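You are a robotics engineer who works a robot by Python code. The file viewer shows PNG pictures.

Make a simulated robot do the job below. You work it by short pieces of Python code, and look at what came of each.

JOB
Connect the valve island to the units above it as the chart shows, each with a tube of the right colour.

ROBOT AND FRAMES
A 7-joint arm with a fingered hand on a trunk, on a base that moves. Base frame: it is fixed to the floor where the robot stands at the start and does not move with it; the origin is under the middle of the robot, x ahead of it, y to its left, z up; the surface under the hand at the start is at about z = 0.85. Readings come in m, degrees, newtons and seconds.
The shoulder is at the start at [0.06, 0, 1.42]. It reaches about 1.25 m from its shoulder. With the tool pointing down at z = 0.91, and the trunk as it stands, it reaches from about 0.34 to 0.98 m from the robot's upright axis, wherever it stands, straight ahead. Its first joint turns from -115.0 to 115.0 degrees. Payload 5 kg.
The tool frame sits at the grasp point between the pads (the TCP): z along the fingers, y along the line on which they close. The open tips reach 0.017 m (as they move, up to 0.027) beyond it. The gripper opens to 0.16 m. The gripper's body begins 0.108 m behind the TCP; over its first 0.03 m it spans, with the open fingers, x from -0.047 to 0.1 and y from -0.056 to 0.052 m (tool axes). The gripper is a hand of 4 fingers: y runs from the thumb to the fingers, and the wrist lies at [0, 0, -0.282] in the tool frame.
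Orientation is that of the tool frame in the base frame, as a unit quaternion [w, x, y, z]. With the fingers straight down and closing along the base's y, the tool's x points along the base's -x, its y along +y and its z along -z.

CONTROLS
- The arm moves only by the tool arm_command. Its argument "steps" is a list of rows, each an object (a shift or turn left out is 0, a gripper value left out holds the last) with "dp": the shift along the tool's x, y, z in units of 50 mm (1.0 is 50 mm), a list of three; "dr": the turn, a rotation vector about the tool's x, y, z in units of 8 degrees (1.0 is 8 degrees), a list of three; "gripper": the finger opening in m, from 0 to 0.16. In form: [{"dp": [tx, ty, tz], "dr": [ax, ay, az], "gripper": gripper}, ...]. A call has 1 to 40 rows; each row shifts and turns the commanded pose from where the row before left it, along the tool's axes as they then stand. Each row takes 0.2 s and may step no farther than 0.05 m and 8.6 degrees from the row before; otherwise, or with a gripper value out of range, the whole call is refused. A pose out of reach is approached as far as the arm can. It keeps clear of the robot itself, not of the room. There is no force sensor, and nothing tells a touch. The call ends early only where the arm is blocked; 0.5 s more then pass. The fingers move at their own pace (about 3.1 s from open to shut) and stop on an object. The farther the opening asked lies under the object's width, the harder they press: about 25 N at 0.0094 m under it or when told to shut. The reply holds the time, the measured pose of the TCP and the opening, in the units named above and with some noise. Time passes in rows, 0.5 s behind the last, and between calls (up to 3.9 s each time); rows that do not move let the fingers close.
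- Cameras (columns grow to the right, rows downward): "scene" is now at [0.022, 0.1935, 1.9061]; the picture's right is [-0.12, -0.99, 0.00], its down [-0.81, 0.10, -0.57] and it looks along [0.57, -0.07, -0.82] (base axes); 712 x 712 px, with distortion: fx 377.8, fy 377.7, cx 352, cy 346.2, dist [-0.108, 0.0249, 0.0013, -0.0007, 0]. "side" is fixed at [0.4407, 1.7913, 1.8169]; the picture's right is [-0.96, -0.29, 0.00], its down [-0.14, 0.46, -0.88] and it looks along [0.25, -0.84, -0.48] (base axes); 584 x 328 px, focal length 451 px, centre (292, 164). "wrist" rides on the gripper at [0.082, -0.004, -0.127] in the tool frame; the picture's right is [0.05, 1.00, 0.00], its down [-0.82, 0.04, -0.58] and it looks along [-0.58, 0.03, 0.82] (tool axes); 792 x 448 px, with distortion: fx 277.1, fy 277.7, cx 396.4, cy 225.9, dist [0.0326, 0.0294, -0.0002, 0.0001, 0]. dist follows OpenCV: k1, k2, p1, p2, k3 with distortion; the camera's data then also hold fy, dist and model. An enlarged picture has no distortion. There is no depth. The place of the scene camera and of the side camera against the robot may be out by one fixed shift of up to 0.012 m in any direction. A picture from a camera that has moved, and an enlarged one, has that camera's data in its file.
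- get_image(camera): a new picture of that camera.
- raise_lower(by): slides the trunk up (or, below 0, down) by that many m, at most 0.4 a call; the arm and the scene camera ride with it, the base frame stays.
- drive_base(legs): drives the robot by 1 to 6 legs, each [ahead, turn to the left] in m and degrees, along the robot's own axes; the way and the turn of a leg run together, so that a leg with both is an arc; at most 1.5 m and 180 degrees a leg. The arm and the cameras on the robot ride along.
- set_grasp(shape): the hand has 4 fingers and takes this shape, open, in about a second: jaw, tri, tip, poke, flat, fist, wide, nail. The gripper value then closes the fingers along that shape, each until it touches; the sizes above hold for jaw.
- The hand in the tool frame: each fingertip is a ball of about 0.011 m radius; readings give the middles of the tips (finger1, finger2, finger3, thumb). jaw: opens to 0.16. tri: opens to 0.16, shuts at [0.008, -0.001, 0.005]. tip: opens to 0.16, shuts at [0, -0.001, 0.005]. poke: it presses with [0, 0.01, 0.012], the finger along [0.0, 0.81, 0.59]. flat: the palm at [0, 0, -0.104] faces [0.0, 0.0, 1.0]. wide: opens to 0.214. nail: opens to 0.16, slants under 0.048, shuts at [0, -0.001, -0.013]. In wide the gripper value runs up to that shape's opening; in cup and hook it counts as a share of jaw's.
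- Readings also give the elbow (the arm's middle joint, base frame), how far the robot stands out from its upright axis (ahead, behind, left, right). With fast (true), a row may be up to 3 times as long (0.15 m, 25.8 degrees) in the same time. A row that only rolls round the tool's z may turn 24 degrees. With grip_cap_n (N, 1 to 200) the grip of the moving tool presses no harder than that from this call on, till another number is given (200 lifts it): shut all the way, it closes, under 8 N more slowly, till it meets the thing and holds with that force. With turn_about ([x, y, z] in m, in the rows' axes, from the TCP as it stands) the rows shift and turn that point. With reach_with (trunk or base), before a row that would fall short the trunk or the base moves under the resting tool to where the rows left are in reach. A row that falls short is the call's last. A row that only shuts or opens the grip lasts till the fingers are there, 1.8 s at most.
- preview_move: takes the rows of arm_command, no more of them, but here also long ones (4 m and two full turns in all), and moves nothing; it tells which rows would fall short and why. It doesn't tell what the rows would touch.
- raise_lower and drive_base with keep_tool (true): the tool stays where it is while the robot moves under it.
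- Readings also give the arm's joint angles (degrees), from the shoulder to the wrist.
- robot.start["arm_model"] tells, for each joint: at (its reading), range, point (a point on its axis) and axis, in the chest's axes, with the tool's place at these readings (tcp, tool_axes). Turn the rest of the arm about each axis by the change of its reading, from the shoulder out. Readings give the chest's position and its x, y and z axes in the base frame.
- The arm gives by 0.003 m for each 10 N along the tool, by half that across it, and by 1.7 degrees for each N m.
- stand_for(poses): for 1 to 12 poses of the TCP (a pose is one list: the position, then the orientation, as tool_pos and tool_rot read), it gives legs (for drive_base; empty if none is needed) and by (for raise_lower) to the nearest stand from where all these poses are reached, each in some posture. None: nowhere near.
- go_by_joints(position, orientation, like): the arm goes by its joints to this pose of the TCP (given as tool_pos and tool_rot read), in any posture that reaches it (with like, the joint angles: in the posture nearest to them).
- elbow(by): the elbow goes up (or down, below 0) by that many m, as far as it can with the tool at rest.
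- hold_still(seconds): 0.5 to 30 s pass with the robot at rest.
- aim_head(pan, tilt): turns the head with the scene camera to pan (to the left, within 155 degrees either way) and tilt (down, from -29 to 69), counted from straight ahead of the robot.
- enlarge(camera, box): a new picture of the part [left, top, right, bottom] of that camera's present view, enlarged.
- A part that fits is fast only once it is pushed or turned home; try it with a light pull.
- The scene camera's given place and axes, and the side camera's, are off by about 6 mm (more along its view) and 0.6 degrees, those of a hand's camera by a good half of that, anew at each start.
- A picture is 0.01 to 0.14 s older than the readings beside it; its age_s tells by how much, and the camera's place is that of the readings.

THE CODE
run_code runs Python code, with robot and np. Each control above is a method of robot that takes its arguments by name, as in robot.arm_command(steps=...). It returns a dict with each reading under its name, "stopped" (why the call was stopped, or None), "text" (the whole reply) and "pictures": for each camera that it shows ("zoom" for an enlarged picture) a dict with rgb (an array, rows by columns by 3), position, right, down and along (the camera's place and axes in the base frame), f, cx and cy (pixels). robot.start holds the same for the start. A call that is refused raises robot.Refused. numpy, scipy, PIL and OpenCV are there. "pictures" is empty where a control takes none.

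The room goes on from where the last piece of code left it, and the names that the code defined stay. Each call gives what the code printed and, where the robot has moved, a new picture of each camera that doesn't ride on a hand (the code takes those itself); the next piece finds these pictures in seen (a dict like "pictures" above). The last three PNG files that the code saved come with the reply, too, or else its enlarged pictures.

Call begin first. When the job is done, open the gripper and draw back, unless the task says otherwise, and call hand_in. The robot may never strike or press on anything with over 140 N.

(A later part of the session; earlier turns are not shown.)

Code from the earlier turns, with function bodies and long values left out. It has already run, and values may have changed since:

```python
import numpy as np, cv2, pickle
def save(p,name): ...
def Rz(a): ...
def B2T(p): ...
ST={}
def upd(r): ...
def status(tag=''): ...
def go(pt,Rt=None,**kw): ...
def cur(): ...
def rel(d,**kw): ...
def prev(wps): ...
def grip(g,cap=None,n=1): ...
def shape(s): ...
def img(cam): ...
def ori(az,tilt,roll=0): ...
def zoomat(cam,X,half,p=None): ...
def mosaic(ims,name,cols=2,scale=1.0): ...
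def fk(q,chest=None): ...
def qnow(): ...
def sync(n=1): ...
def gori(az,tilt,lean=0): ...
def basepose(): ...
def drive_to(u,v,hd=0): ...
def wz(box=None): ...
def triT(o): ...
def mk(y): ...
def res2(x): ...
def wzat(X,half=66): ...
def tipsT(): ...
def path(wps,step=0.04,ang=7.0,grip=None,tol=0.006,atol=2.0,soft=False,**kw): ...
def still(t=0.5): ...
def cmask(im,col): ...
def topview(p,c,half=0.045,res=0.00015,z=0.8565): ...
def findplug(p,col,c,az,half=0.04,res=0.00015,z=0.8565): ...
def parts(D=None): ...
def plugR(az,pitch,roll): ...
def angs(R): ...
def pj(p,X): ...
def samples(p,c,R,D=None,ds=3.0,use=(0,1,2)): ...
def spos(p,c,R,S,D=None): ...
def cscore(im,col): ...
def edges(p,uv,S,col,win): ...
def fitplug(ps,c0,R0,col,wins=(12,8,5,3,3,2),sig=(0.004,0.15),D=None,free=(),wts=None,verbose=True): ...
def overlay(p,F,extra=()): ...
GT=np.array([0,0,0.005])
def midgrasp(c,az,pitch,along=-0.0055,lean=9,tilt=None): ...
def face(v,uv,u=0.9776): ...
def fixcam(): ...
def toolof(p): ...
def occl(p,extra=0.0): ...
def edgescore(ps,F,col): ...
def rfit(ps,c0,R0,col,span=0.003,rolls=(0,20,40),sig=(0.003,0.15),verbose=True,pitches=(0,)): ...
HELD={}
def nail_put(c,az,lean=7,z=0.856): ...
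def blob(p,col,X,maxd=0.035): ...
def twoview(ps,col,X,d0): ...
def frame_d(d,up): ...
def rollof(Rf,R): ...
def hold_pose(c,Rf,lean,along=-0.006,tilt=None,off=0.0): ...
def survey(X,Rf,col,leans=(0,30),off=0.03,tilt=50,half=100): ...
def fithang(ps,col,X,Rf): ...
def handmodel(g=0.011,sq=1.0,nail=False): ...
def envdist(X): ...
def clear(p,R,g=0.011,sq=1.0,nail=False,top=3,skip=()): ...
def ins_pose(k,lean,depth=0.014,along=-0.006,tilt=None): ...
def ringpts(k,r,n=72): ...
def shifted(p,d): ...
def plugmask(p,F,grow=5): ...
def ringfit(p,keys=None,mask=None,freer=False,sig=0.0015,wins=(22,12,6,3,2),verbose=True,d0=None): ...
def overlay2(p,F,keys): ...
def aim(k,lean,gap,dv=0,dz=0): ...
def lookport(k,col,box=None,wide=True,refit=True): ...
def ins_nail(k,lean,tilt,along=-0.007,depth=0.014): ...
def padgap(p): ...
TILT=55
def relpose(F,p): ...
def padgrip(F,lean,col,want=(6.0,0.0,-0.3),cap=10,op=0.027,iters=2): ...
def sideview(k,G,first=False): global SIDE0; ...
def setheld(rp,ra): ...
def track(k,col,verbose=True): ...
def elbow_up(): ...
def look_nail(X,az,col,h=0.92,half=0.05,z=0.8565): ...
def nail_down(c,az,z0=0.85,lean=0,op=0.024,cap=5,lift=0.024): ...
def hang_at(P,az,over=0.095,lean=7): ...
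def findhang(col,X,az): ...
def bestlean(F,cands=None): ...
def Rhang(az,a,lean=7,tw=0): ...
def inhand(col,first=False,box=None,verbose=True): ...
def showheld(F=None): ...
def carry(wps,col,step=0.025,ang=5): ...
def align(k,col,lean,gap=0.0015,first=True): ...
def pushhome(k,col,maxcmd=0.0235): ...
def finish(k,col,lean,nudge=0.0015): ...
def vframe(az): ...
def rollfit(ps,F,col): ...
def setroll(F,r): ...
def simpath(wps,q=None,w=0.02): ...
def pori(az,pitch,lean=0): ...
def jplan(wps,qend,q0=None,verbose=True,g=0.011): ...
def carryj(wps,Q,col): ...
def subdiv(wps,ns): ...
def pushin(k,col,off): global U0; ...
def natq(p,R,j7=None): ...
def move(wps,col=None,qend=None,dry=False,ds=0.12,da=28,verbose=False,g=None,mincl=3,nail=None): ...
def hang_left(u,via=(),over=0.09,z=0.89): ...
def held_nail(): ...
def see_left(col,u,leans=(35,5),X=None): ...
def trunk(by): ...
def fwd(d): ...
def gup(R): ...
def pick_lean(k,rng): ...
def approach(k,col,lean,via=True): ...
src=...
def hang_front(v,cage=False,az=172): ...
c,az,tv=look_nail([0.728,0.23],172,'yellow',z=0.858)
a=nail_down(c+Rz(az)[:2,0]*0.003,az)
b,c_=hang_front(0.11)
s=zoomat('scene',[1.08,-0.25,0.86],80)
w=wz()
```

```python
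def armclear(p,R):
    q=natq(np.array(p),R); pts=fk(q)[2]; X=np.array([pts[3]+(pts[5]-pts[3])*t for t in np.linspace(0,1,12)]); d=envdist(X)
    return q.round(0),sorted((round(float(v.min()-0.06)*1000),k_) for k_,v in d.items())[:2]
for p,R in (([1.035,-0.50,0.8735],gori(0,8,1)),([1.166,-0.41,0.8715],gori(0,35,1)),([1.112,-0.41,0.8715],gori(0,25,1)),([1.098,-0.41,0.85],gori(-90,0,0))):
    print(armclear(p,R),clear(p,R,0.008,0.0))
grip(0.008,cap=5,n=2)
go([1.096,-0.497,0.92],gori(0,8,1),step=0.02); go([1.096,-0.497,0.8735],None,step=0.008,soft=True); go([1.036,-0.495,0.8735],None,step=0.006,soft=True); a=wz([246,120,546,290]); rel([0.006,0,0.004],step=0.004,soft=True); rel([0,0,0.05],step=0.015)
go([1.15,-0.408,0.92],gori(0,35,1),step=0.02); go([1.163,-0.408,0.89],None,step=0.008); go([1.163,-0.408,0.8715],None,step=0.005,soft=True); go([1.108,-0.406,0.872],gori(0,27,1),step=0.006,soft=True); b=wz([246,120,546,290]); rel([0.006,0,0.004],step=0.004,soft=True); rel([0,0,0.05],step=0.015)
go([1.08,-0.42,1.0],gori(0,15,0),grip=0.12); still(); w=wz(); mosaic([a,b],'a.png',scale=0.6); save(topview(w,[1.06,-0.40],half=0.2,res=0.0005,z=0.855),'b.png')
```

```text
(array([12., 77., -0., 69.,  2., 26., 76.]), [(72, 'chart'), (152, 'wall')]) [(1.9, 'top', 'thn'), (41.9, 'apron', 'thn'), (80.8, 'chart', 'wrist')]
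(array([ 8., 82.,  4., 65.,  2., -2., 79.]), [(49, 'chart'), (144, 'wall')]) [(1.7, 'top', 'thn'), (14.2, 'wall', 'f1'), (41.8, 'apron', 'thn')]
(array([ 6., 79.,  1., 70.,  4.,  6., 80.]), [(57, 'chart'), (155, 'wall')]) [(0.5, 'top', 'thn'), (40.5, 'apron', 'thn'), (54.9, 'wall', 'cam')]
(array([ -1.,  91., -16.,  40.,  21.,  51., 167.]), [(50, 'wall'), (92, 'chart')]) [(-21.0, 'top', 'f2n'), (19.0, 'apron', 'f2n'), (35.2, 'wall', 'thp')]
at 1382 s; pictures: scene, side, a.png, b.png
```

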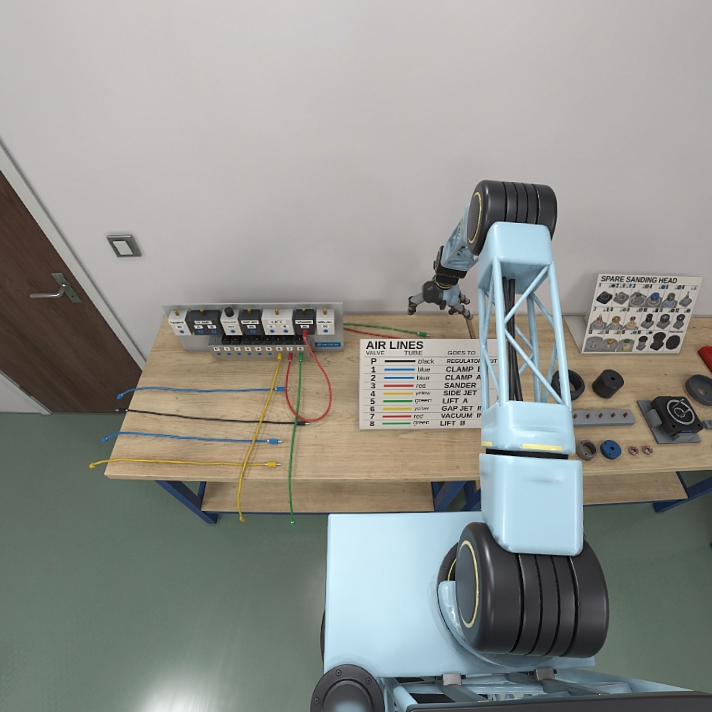

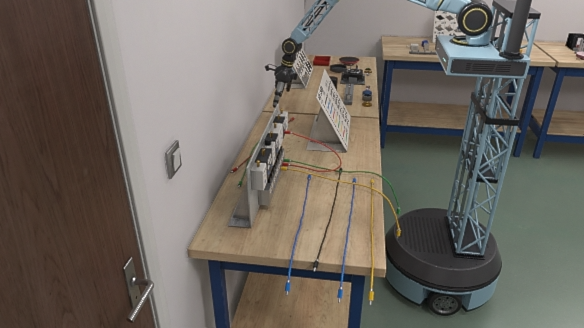

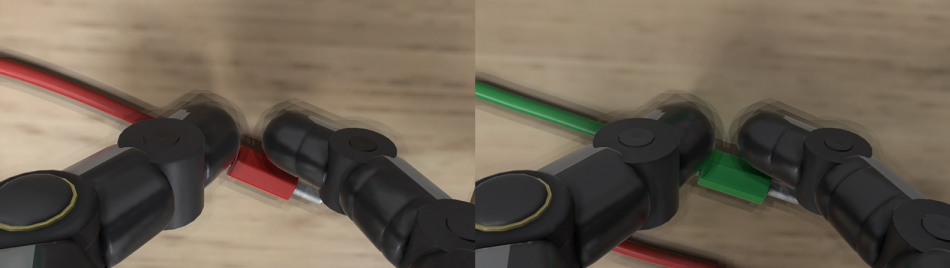

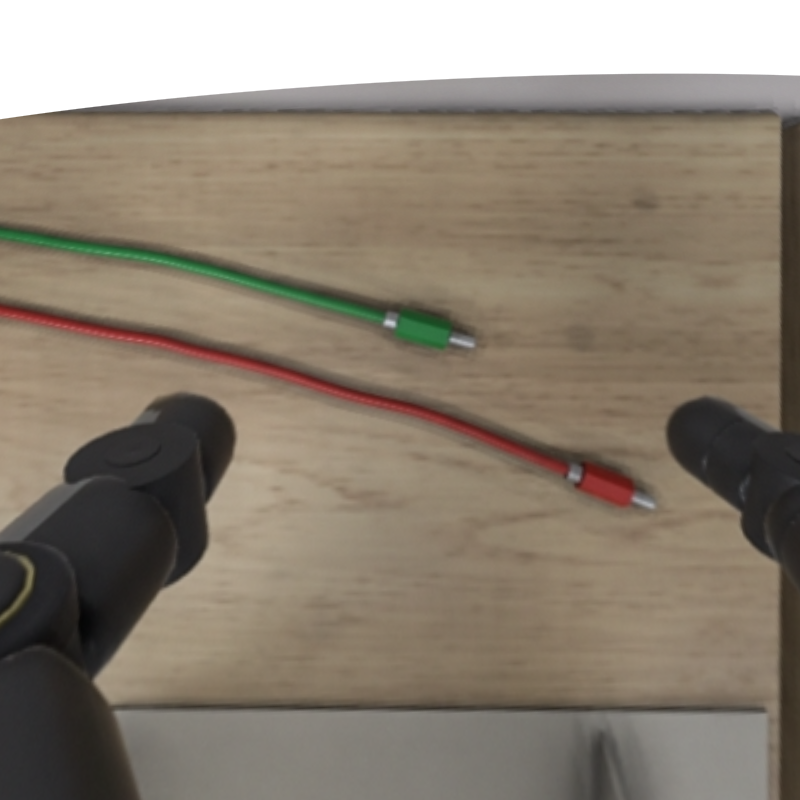

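```python
move([([1.07,-0.41,1.02],gori(-45,0,0)),([1.085,-0.41,0.95],gori(-86,0,0))],g=0.07,verbose=True,dry=True)
grip(0.07)
move([([1.07,-0.41,1.02],gori(-45,0,0)),([1.085,-0.41,0.95],gori(-86,0,0))],g=0.07); status()
print('open hand',clear(*cur(),0.16,0,False))
go([1.07,-0.41,0.95]); shape('nail'); grip(0.05,n=2)
go([1.09,-0.411,0.92],None); still(); c,az,tv=findplug(wzat([1.095,-0.411,0.8565],125),'green',[1.095,-0.411],-100,half=0.05); save(tv,'a.png'); status()
print(prev([([c[0],c[1],0.8503],gori(-88,0,0))])[:200], clear([c[0],c[1],0.8503],gori(-88,0,0),0.03,0,True,skip=('top','apron')))
```

```text
[ 1.075 -0.415  1.01 ] [  2.  67.  -5.  71.   7.  35. 103.] err 0.0000 dev 0.001 0 deg (51.7, 'wall', 'cam')
[ 1.07 -0.41  1.02] [  1.  69.  -8.  64.  10.  48. 124.] err 0.0000 dev 0.001 0 deg (51.4, 'wall', 'cam')
[ 1.078 -0.41   0.985] [ -1.  73. -11.  60.  15.  48. 143.] err 0.0000 dev 0.000 0 deg (57.7, 'wall', 'cam')
[ 1.085 -0.41   0.95 ] [ -3.  78. -17.  55.  23.  49. 160.] err 0.0000 dev 0.001 0 deg (46.8, 'wall', 'thp')
move: 4 legs, end q [ -3.  78. -17.  55.  23.  49. 160.] least clearance (17.4, 'wall', 'thp') dev 0.001
move: 4 legs, end q [ -3.  78. -17.  55.  23.  49. 160.] least clearance (17.4, 'wall', 'thp') dev 0.001
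 T [ 1.0856 -0.4106  0.9498] z [-0.004  0.002 -1.   ] x [ 0.069 -0.998 -0.002] open 0.0698 q [-2.8, 78.9, -17.0, 54.7, 22.3, 49.4, 160.2] t 1391.2
open hand [(-27.5, 'wall', 'thp'), (63.7, 'chart', 'f3'), (79.0, 'top', 'f2n')]
plug green [ 1.0943 -0.4103] az -105.6 L,W 0.0289 0.0148
 T [ 1.0898 -0.4118  0.9195] z [-0.003  0.003 -1.   ] x [ 0.069 -0.998 -0.003] open 0.0497 q [-2.3, 82.5, -17.1, 50.8, 22.6, 49.5, 160.5] t 1397.8
every row is in reach
fingertips at the last pose, as now bent (base frame): [[1.025, -0.298, 0.865], [1.108, -0.252, 0.86], [1.014, -0.239, 0.865], [1.18, -0.239, 0.863]] [(16.0, 'wall', 'thp'), (58.1, 'chart', 'f3'), (251.4, 'plate', 'wrist')]
at 1398 s; pictures: scene, side, a.png
```

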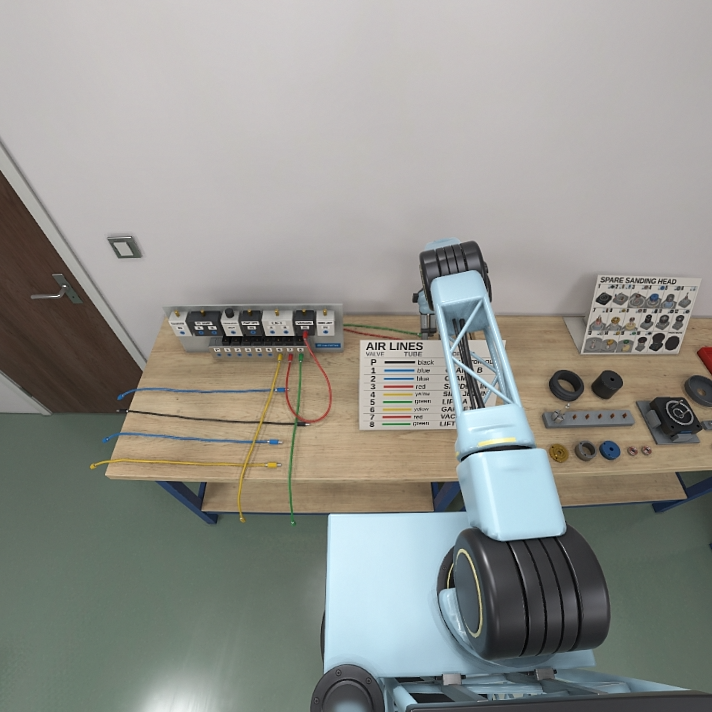

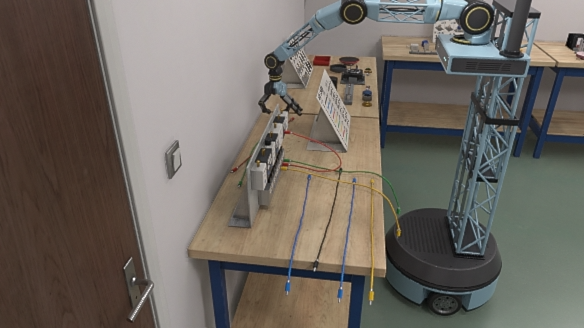

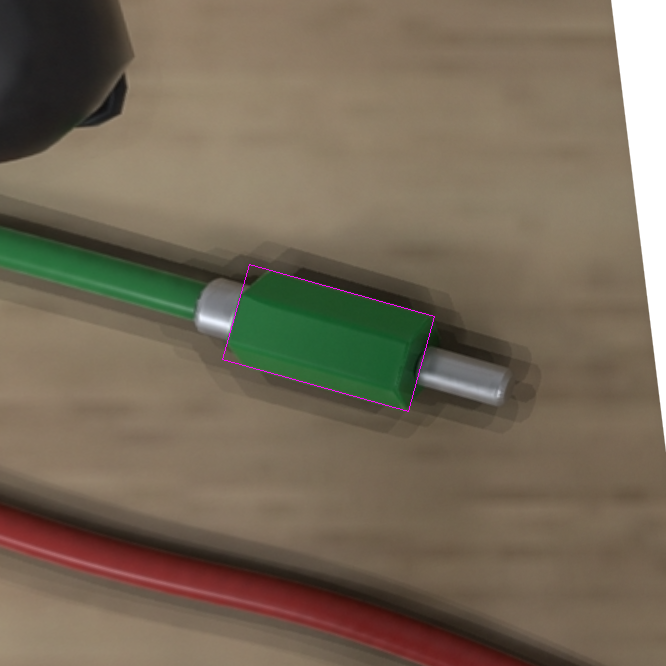

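```python
print(prev([([c[0],c[1],0.88],gori(-95,0,0)),([c[0],c[1],0.8503],gori(-95,0,0))])[:100])
a=nail_down(c,-95,op=0.027,lift=0.04); save(a,'a.png'); status(); save(wz(),'b.png')
```

```text
every row is in reach
fingertips at the last pose, as now bent (base frame): [[1.019, -0.283, 0.865]
nail hold: opening 0.0061 tips apart 29.3
 T [ 1.0922 -0.4094  0.8915] z [ 0.  0. -1.] x [-0.088 -0.996  0.   ] open 0.0061 q [-2.7, 86.0, -18.8, 47.4, 25.0, 49.6, 169.2] t 1405.4
at 1406 s; pictures: scene, side, a.png, b.png
```

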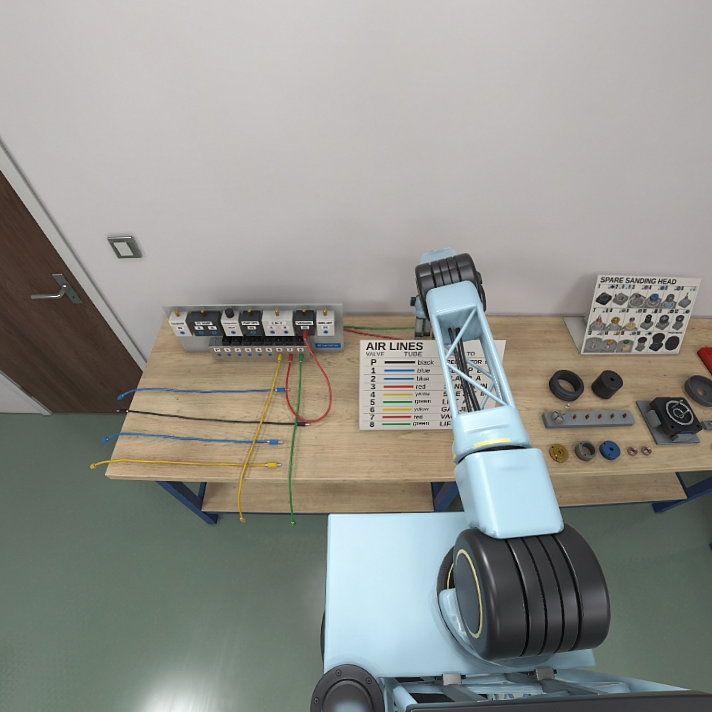

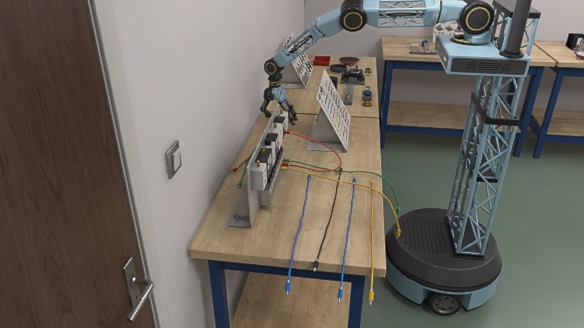

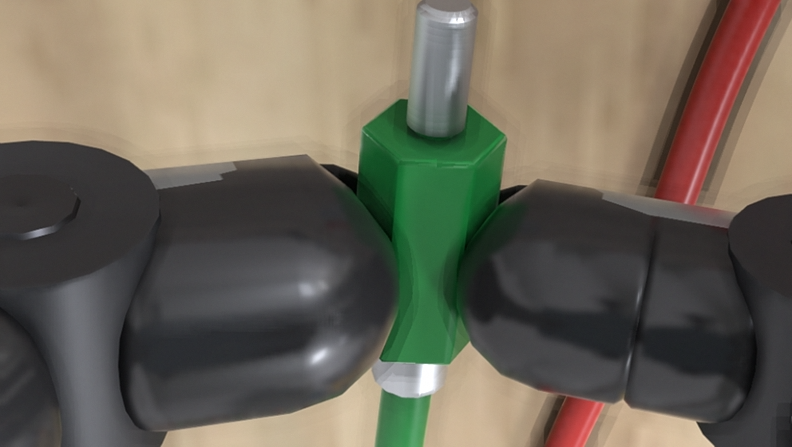

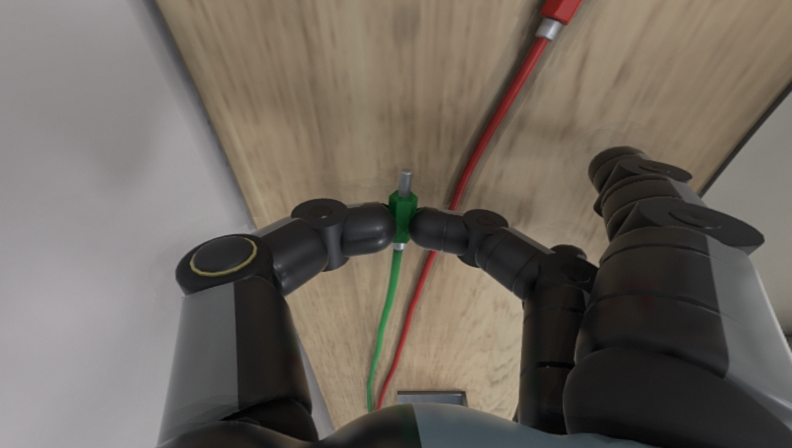

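```python
move([([1.08,-0.53,0.93],gori(-85,5,0)),([1.07,-0.63,1.02],gori(-70,15,0))],ds=0.07); s1=zoomat('side',[1.12,-0.15,0.88],70); print(ST['r']['opening'])
move([([1.08,-0.55,1.25],gori(-45,30,0)),([1.08,-0.35,1.47],gori(-15,50,0))],ds=0.1); s2=zoomat('side',[1.12,-0.15,0.95],90); status()
mosaic([s1,s2],'a.png',cols=1)
```

```text
move: 4 legs, end q [ 13.  71.  -6.  62. -11.  39. 154.] least clearance (28.3, 'top', 'f3') dev 0.001
0.0061
move: 6 legs, end q [-26.  29. -30. 102. -20.   5. 130.] least clearance (60.1, 'wall', 'thp') dev 0.002
 T [ 1.0811 -0.3502  1.4694] z [ 0.739 -0.196 -0.644] x [ 0.622 -0.169  0.765] open 0.0063 q [-26.9, 29.3, -30.6, 101.7, -15.7, 4.8, 125.9] t 1422.5
at 1423 s; pictures: scene, side, a.png
```

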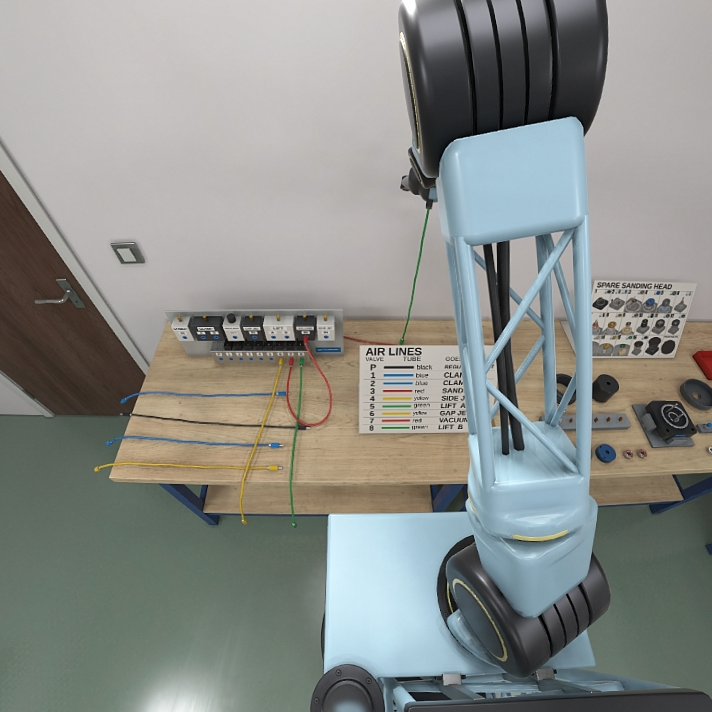

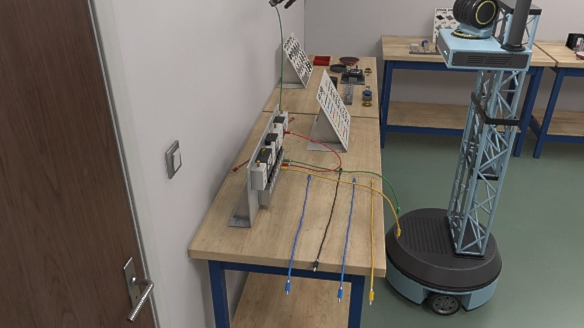

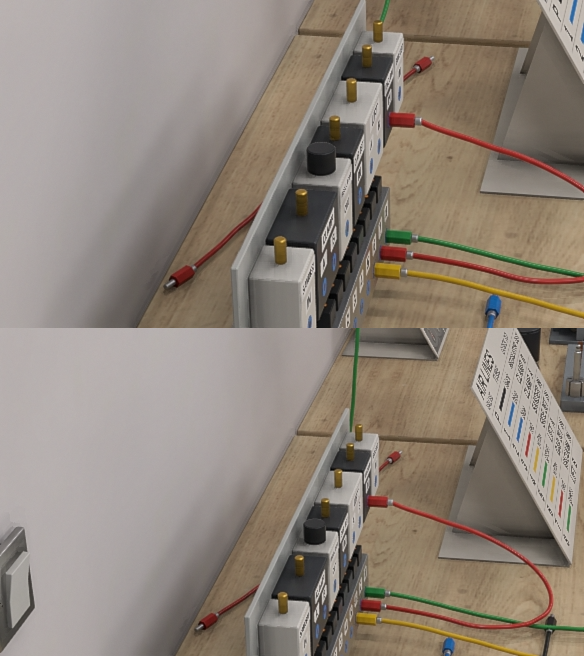

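```python
print(ST['r']['trunk travel left (down, up)']); trunk(0.15)
move([([1.03,-0.33,1.79],gori(0,70,0))],ds=0.1); print(B2T(ST['r']['elbow'])); status()
move([([0.82,0.05,1.79],gori(30,70,0)),([0.78,0.28,1.66],gori(40,65,0))],ds=0.1); status(); print(ST['r']['opening'])
```

```text
[-0.828, 0.162]
move: 2 legs, end q [ -7.  11.  -7. 113.  -4. -14.  95.] least clearance (99,) dev 0.008
[ 0.3573 -0.3193  2.1079]
 T [ 1.0307 -0.3303  1.7898] z [ 0.939  0.002 -0.345] x [0.345 0.003 0.939] open 0.0063 q [-8.6, 10.7, -9.0, 113.0, -4.8, -13.4, 95.9] t 1434.6
move: 8 legs, end q [-54.  21.  -3. 114.  27. -22.  70.] least clearance (99,) dev 0.002
 T [0.7793 0.281  1.6606] z [ 0.696  0.58  -0.422] x [0.326 0.268 0.906] open 0.0063 q [-52.1, 20.9, -0.7, 113.9, 28.2, -21.6, 68.8] t 1447.2
0.0063
at 1447 s; pictures: scene, side
```

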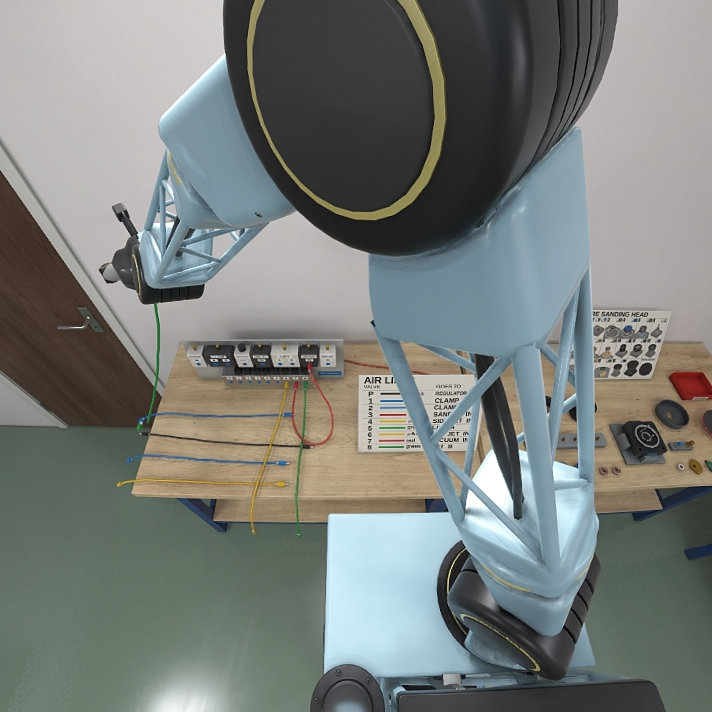

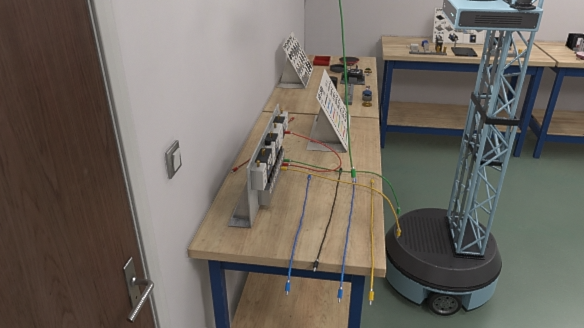

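```python
def drive_keep(u,v,hd=0,back=0.0):
    if back: r=upd(robot.drive_base(legs=[[-back,0]],keep_tool=True))
    c,h=basepose(); d=np.array([u,v])-c[:2]; L=np.linalg.norm(d); a=np.degrees(np.arctan2(d[1],d[0]))
    for leg in ([0,float(a-h)],[float(L),0],[0,float(hd-a)]):
        r=upd(robot.drive_base(legs=[leg],keep_tool=True)); print(basepose(),B2T(ST['p']),qnow().round(0))
        if r.get('stopped'): print(r['text']); break
    sync()
drive_keep(0.14,0.284,0,back=0.06); status()
```

```text
(array([ 0.1033, -0.3323,  1.6244]), np.float64(89.15640201474032)) [0.7514 0.3101 1.6611] [ 41.  25.  -8. 108. -10. -18. 102.]
(array([0.1124, 0.2916, 1.6245]), np.float64(89.3525222158152)) [0.7517 0.318  1.6608] [ 98.  14. -19. 125. -89. -62. 137.]
(array([0.1125, 0.2914, 1.6244]), np.float64(1.6378510835564848)) [0.7502 0.3036 1.6607] [ 46.   7.  23. 135. -87. -52. 133.]
 T [0.7499 0.3036 1.6609] z [ 0.678  0.603 -0.42 ] x [0.315 0.278 0.907] open 0.006 q [45.6, 7.0, 23.0, 135.3, -86.9, -51.9, 132.7] t 1494.0
at 1494 s; pictures: scene, side
```

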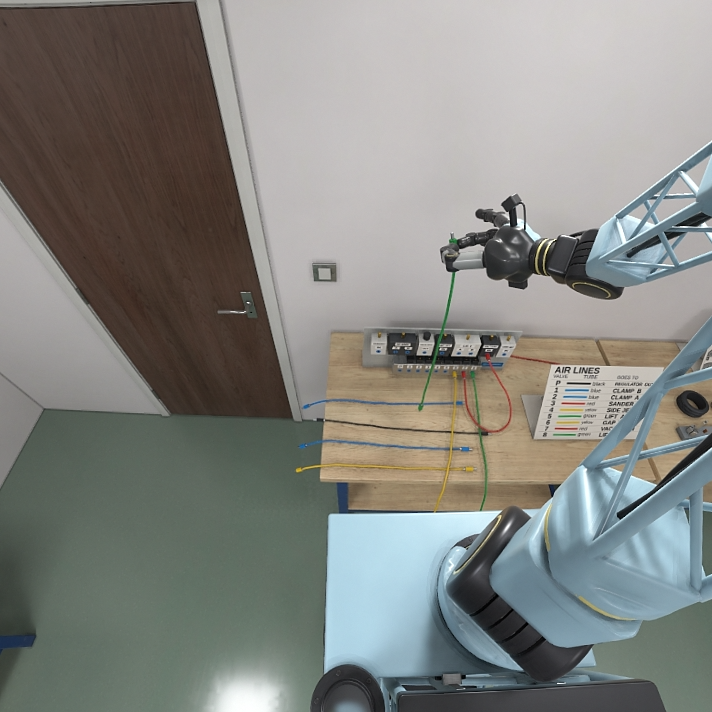

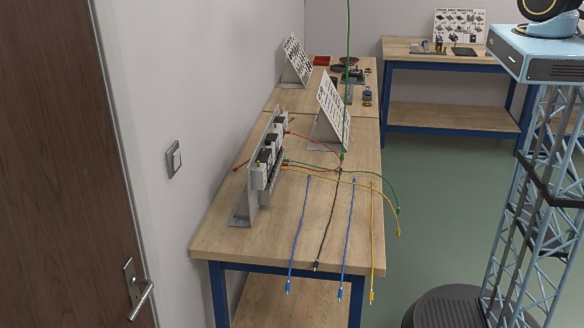

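```python
move([([0.86,0.50,1.62],gori(15,55,0))],ds=0.1); status()
trunk(-0.14)
move([([0.965,0.66,1.45],gori(0,45,0))],ds=0.06); still(8)
move([([0.965,0.64,1.35],gori(-10,40,0))],ds=0.06); still(2); status()
save(zoomat('side',[0.9,0.6,0.9],110),'a.png')
```

```text
move: 5 legs, end q [-25.  13. -10. 126.   1. -14.  92.] least clearance (99,) dev 0.011
 T [0.861  0.4997 1.6195] z [ 0.793  0.214 -0.571] x [0.551 0.15  0.821] open 0.006 q [-24.9, 13.0, -10.0, 126.3, 0.3, -14.3, 92.5] t 1504.0
move: 4 legs, end q [-43.  33. -17.  94. -43.  20. 159.] least clearance (99,) dev 0.006
move: 2 legs, end q [-44.  41. -20.  93. -38.  22. 166.] least clearance (99,) dev 0.001
 T [0.9647 0.6393 1.3493] z [ 0.636 -0.114 -0.763] x [ 0.752 -0.132  0.646] open 0.006 q [-44.8, 41.2, -21.2, 92.7, -36.7, 21.8, 165.1] t 1528.3
at 1529 s; pictures: scene, side, a.png
```

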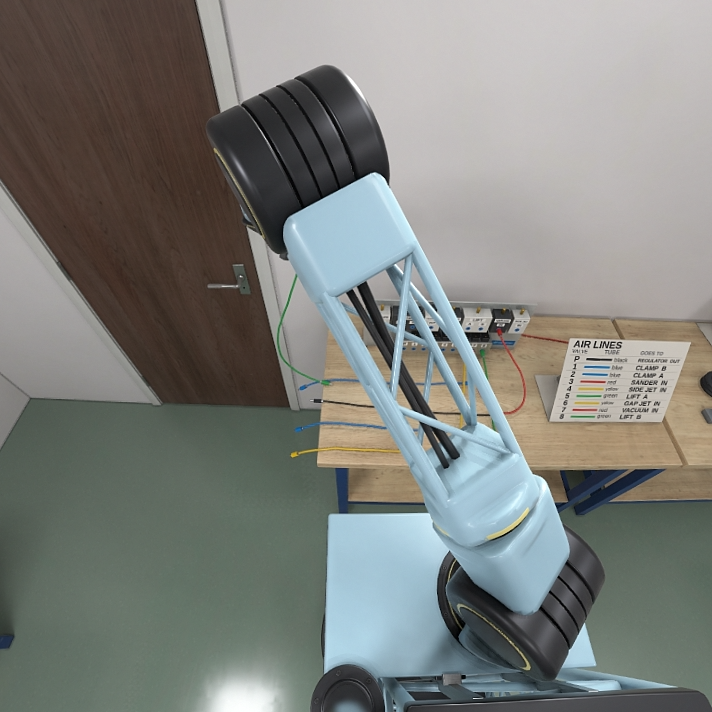

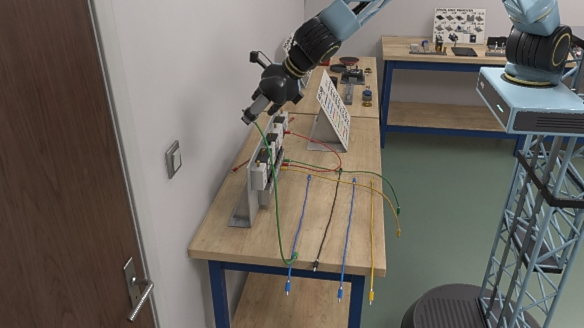

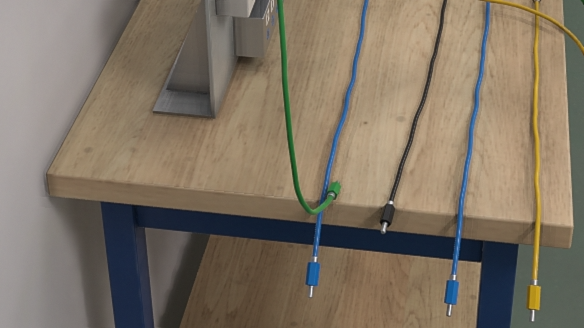

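```python
move([([0.90,0.61,1.42],gori(0,45,0)),([0.87,0.59,1.54],gori(10,50,0))],ds=0.06); still(3)
move([([0.96,0.70,1.53],gori(10,45,0))],ds=0.04); still(15); s1=zoomat('side',[0.9,0.65,0.95],110); still(0.5); s2=zoomat('side',[0.9,0.65,0.95],110); status()
mosaic([s1,s2],'a.png',cols=1)
```

```text
move: 5 legs, end q [-40.  13. -16. 114. -63.  11. 166.] least clearance (99,) dev 0.002
move: 4 legs, end q [-36.  28.  -8.  90. -32.  23. 138.] least clearance (99,) dev 0.002
 T [0.9605 0.7    1.5298] z [ 0.698  0.128 -0.704] x [0.694 0.121 0.71 ] open 0.006 q [-37.1, 27.9, -9.1, 90.1, -30.6, 22.5, 136.7] t 1559.5
at 1560 s; pictures: scene, side, a.png
```

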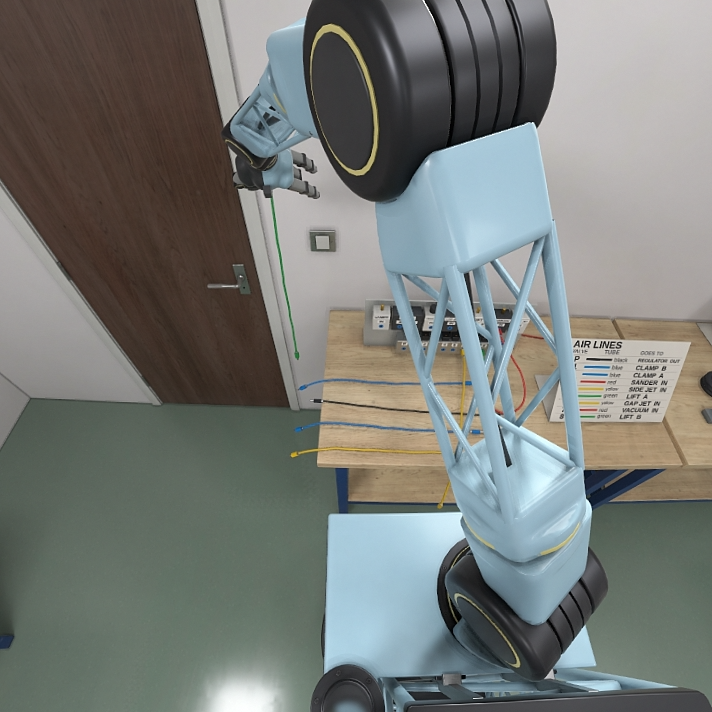

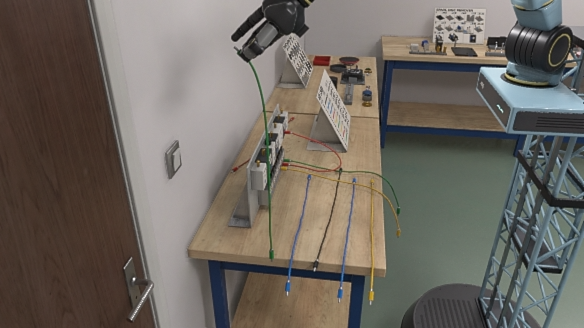

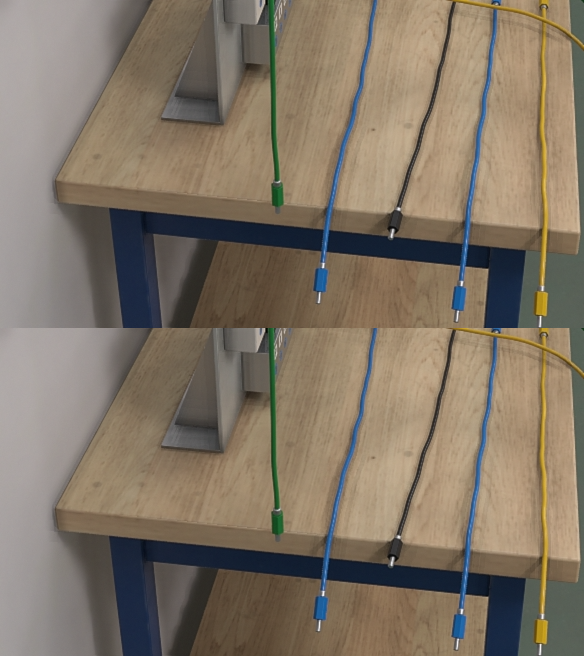

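```python
s1=zoomat('side',[0.93,0.70,1.47],50); w=wz(); s2=zoomat('side',[0.9,0.70,0.95],30); sc=zoomat('scene',[0.91,0.69,0.93],60)
mosaic([s1,s2],'a.png',cols=1); save(w,'b.png')
X=np.array([0.91,0.69,0.93]); print(triT([(img('side'),(272,255)),(img('scene'),(297,355))]))
```

```text
(array([0.9013, 0.7049, 0.9442]), [0.0054, 0.0054])
at 1562 s; pictures: a.png, b.png
```

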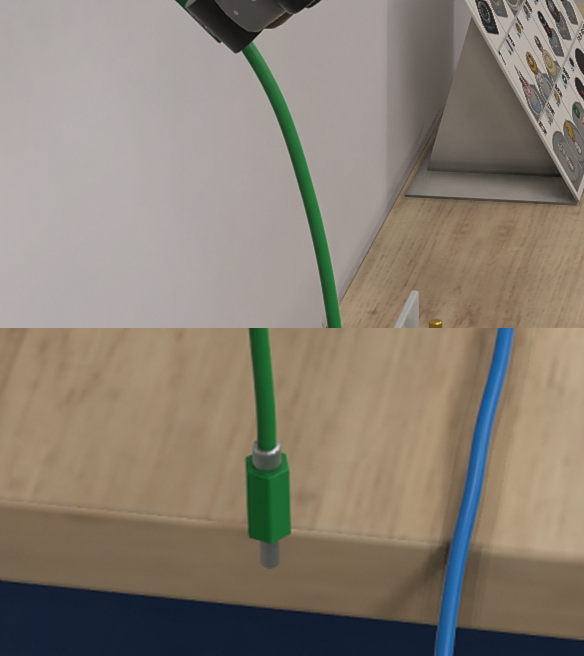

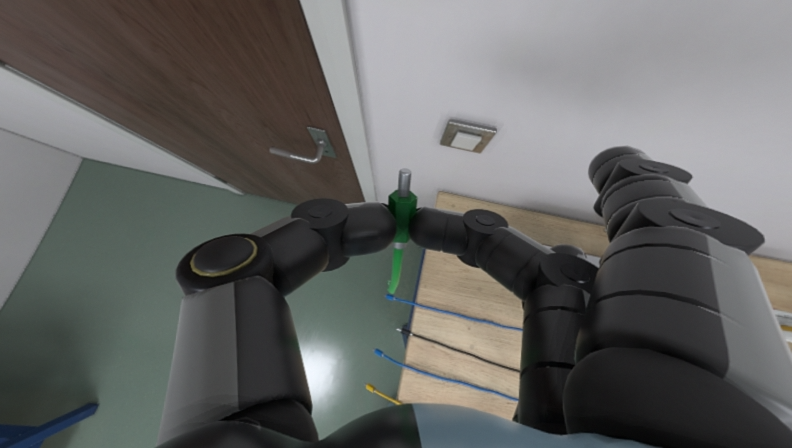

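```python
move([([0.82,0.50,1.53],gori(35,45,0)),([0.67,0.33,1.52],gori(50,40,0))],ds=0.08); still(8); status()
move([([0.68,0.34,1.44],gori(50,40,0)),([0.77,0.45,1.34],gori(55,30,0)),([0.86,0.55,1.17],gori(60,20,0))],ds=0.08); s1=zoomat('side',[0.8,0.45,0.9],110)
r=upd(robot.raise_lower(by=-0.12,keep_tool=True)); sync()
move([([0.93,0.63,1.0],gori(70,10,5)),([0.975,0.69,0.875],gori(75,0,7)),([0.975,0.68,0.825],gori(78,-8,7))],ds=0.08); s2=zoomat('side',[0.8,0.45,0.9],110); status()
mosaic([s1,s2],'a.png',cols=1)
```

```text
move: 9 legs, end q [ 15.  -4.  -2. 132.  53.  47. -11.] least clearance (99,) dev 0.004
 T [0.67   0.3297 1.5207] z [ 0.412  0.492 -0.767] x [0.494 0.586 0.642] open 0.0059 q [11.3, -4.5, -5.1, 132.3, 52.4, 46.4, -10.3] t 1582.3
move: 8 legs, end q [ -7.  46.   9. 103.  24.  19.  22.] least clearance (88.5, 'units', 'f3') dev 0.002
move: 6 legs, end q [-29.  86.  -3.  42.  -9.  52.  48.] least clearance (15.0, 'top', 'f3') dev 0.002
 T [0.9757 0.6811 0.8258] z [ 0.085 -0.159 -0.984] x [ 0.223  0.965 -0.137] open 0.006 q [-29.2, 87.3, -5.2, 40.9, -6.6, 52.3, 47.3] t 1606.2
at 1606 s; pictures: scene, side, a.png
```

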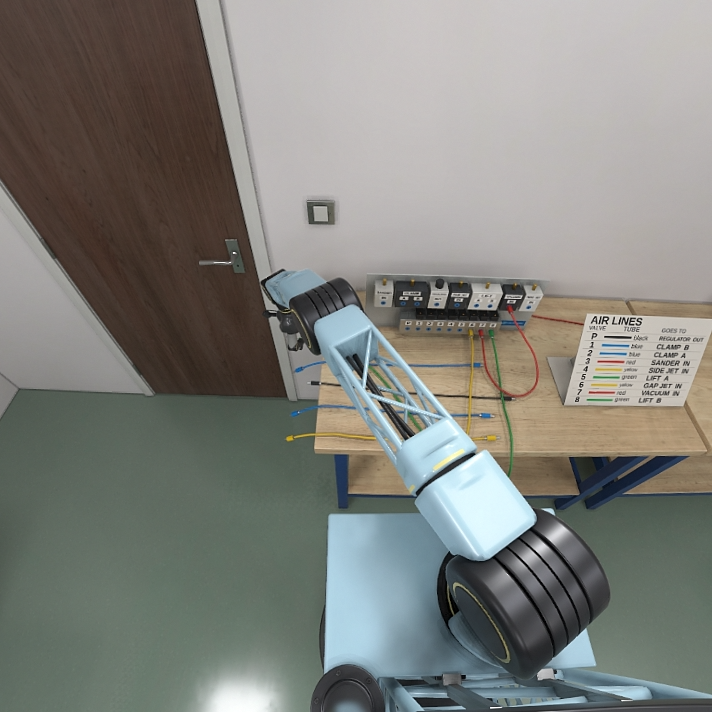

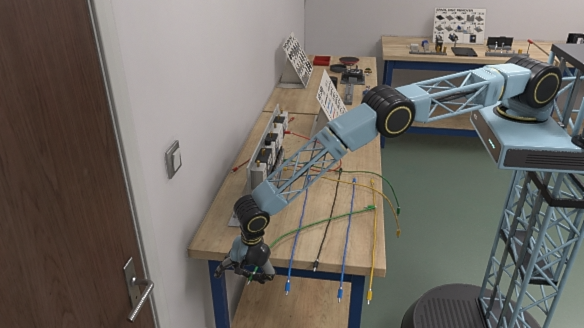

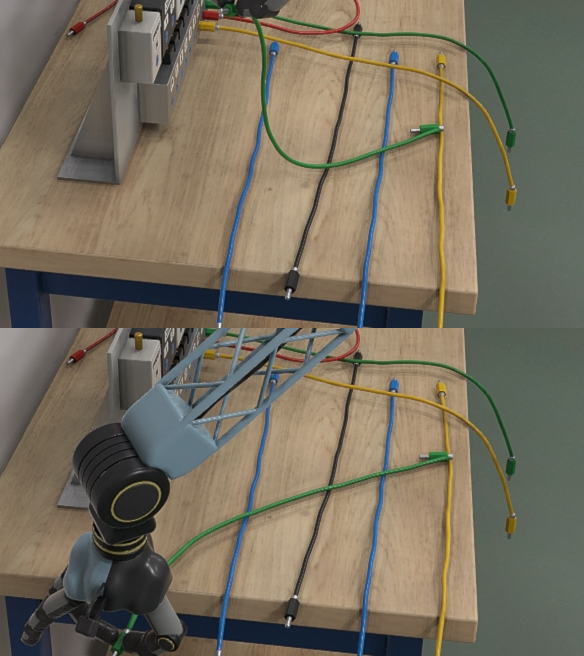

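```python
col='green'; k='5'
grip(0.012); grip(0.036); rel([0,0.0,0.08],step=0.012,soft=True); still(1.5)
X0=np.array([0.985,0.675,0.785]); sd=zoomat('side',X0,45); w=wzat(X0,150)
X,d=twoview([w,sd],col,X0,[0,0.5,-0.8]); Rf=frame_d(d,[0.1,1,1]); print(angs(Rf))
rel([0,0,0.04]); shape('tip'); grip(0.075)
p,R=hold_pose(X,Rf,40,off=0.07,tilt=50); move([(p+[0,0,0.04],R)],g=0.075); go(p,R,grip=0.075,step=0.02)
ps=survey(X,Rf,col,leans=(40,12)); F=fithang(ps,col,X,Rf); r,pk=rollfit(ps,F,col)
if pk>3: setroll(F,r)
mosaic([overlay(p,F) for p in ps],'a.png',cols=1); l,cl=bestlean(F); status()
```

```text
twoview c [0.9959 0.6664 0.7979] [0.0023, 0.0023] d [ 0.4967  0.5432 -0.677 ]
[ 47.5608 -42.6074 -25.1296]
move: 5 legs, end q [-33.  76.   5.  77.  78. -34. -59.] least clearance (88.8, 'top', 'th') dev 0.083
twoview c [0.9933 0.662  0.7899] [0.0004, 0.0004] d [ 0.4964  0.503  -0.7075]
hang c [0.993  0.6611 0.7899] az,pitch [ 46.2 -44.5] roll 0.2 n 350 303 [(0, 0.31), (0, 0.31), (-23, 0.25), (0, 0.31)]
roll by inner edges 1.0 (outline 0) peak/median 15.0
lean (29.0, 0, (14.2, 'top', 'f3'))
 T [0.9879 0.6875 0.8224] z [ 0.431 -0.1   -0.897] x [0.258 0.966 0.016] open 0.0754 q [-18.8, 81.8, 20.6, 62.8, 105.3, -35.4, -81.7] t 1628.4
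at 1628 s; pictures: scene, side, a.png
```

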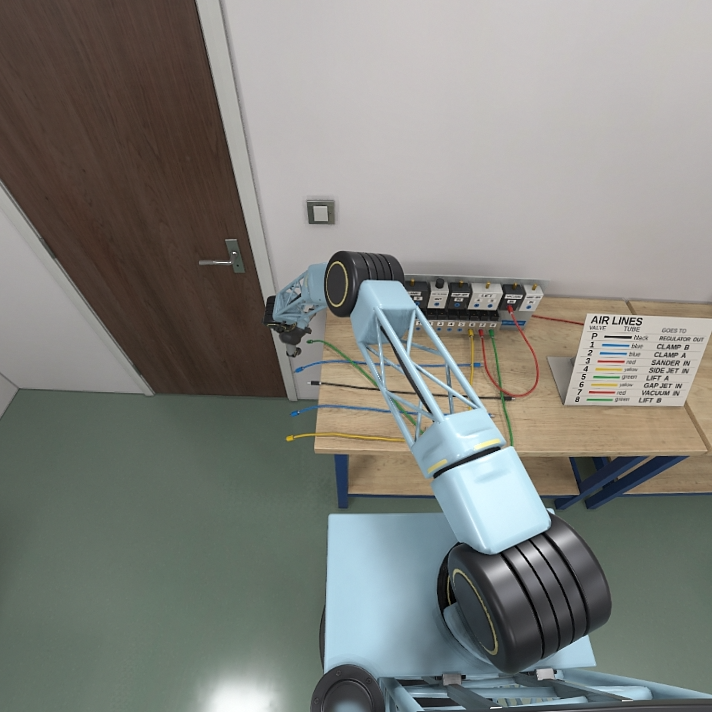

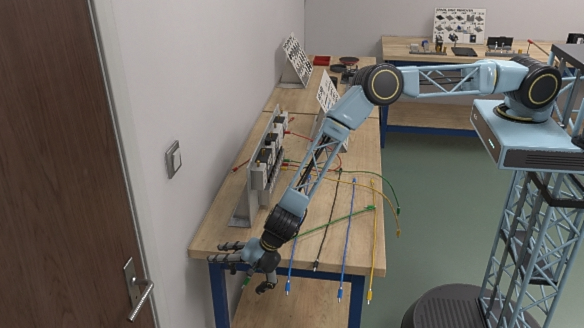

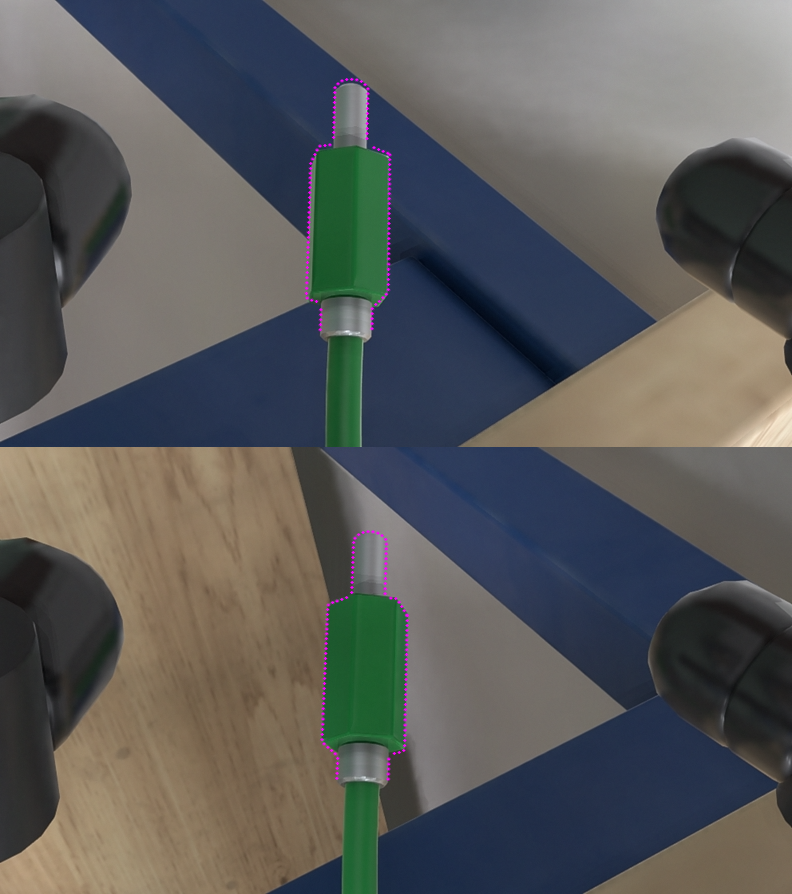

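```python
ims=padgrip(F,l,col,cap=18); status()
rp=ori(0,TILT,0)@(HELD['c']-GT)*1000; assert abs(rp[2])<2 and ST['r']['opening']>0.006
rel([0,0.015,0.08],step=0.015)
ims+=move([([0.97,0.67,0.93],pori(48,-25,38)),([0.88,0.57,1.04],pori(38,-5,38))],col,da=20)
mosaic(ims,'a.png',scale=0.6); status(); save(zoomat('side',[0.75,0.35,0.9],110),'b.png')
```

```text
open pinch: plug at [ 7.5 -1.4  0.5] [-0.5 -1.  29.7] two-view [7.2 0.2 0.8] score 0.31
open pinch: plug at [ 6.1 -0.7 -0.1] [-0.5 -1.1 29.9] two-view [5.4 0.2 0.2] score 0.32
held (along,left,up) [ 5.3 -0.7  0.7] yaw,pitch,roll [  2.5  -1.5 -27.2] open 0.0101 sc 0.32 175/193
 T [0.9884 0.6592 0.7988] z [ 0.584 -0.065 -0.809] x [ 0.023  0.998 -0.064] open 0.0101 q [-24.8, 80.7, 6.8, 71.1, 81.1, -25.2, -61.6] t 1634.2
move: 4 legs, end q [-20.  53.   4. 120.  13. -52.  38.] least clearance (59.8, 'top', 'th') dev 0.006
held (along,left,up) [ 6.  -0.7 -0.7] yaw,pitch,roll [  2.6   1.7 -27.5] open 0.0101 sc 0.27 152/162
held (along,left,up) [ 6.1 -0.7 -0.8] yaw,pitch,roll [  2.8   2.3 -29.1] open 0.0099 sc 0.30 179/202
 T [0.8797 0.571  1.041 ] z [ 0.829  0.202 -0.521] x [0.182 0.784 0.594] open 0.0099 q [-18.7, 52.9, 5.1, 120.3, 13.2, -52.6, 37.4] t 1642.7
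at 1643 s; pictures: scene, side, a.png, b.png
```

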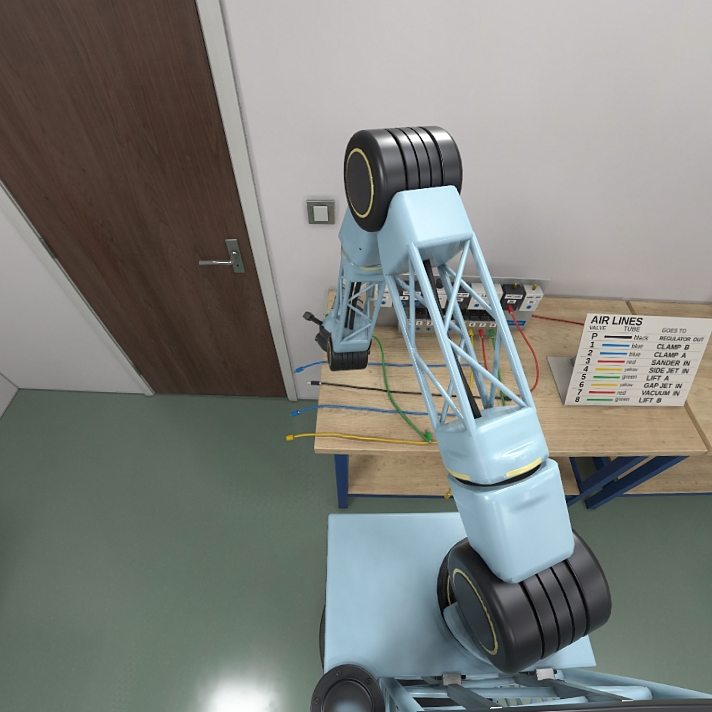

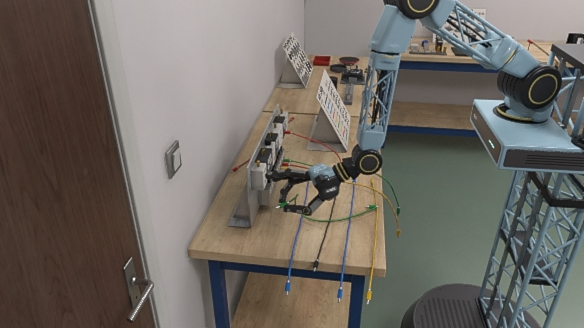

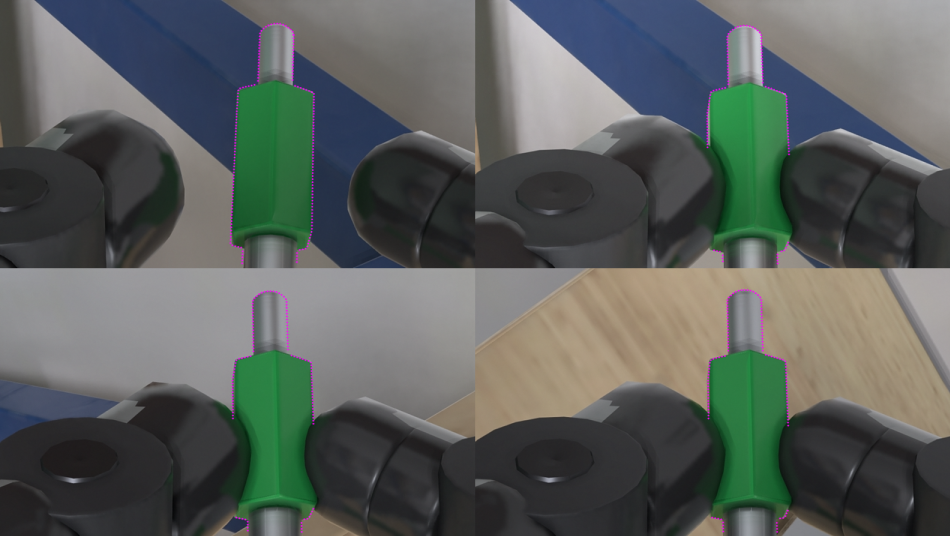

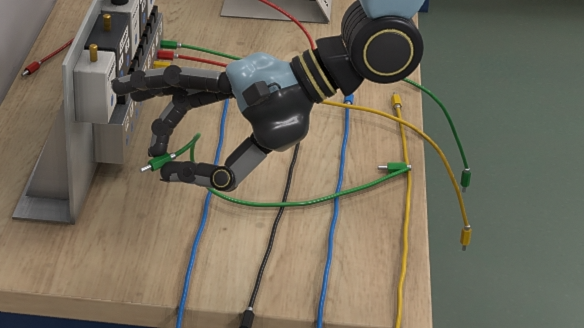

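```python
r=upd(robot.raise_lower(by=0.10,keep_tool=True)); sync()
ims=move([([0.90,0.55,1.12],pori(15,0,38))],col); s1=zoomat('side',[0.72,0.3,0.88],90)
ims+=move([([0.88,0.40,1.12],pori(0,0,38))],col); s2=zoomat('side',[0.72,0.3,0.88],90)
mosaic([s1,s2],'b.png',cols=1); status()
```

```text
move: 2 legs, end q [-24.  59.   7. 112.  42. -60.  35.] least clearance (56.4, 'units', 'f3') dev 0.008
held (along,left,up) [ 6.1 -0.7 -0.7] yaw,pitch,roll [  1.9   1.8 -28.9] open 0.0099 sc 0.22 152/196
move: 2 legs, end q [-16.  58.   7. 118.  47. -64.  39.] least clearance (76.8, 'units', 'thn') dev 0.002
held (along,left,up) [ 6.  -0.7 -0.3] yaw,pitch,roll [  1.3   3.6 -29.8] open 0.0099 sc 0.28 179/197
 T [0.8797 0.3996 1.1203] z [ 0.82  -0.351 -0.451] x [0.572 0.507 0.645] open 0.0099 q [-15.7, 57.6, 6.6, 118.7, 47.1, -64.5, 38.9] t 1650.8
at 1652 s; pictures: scene, side, b.png
```

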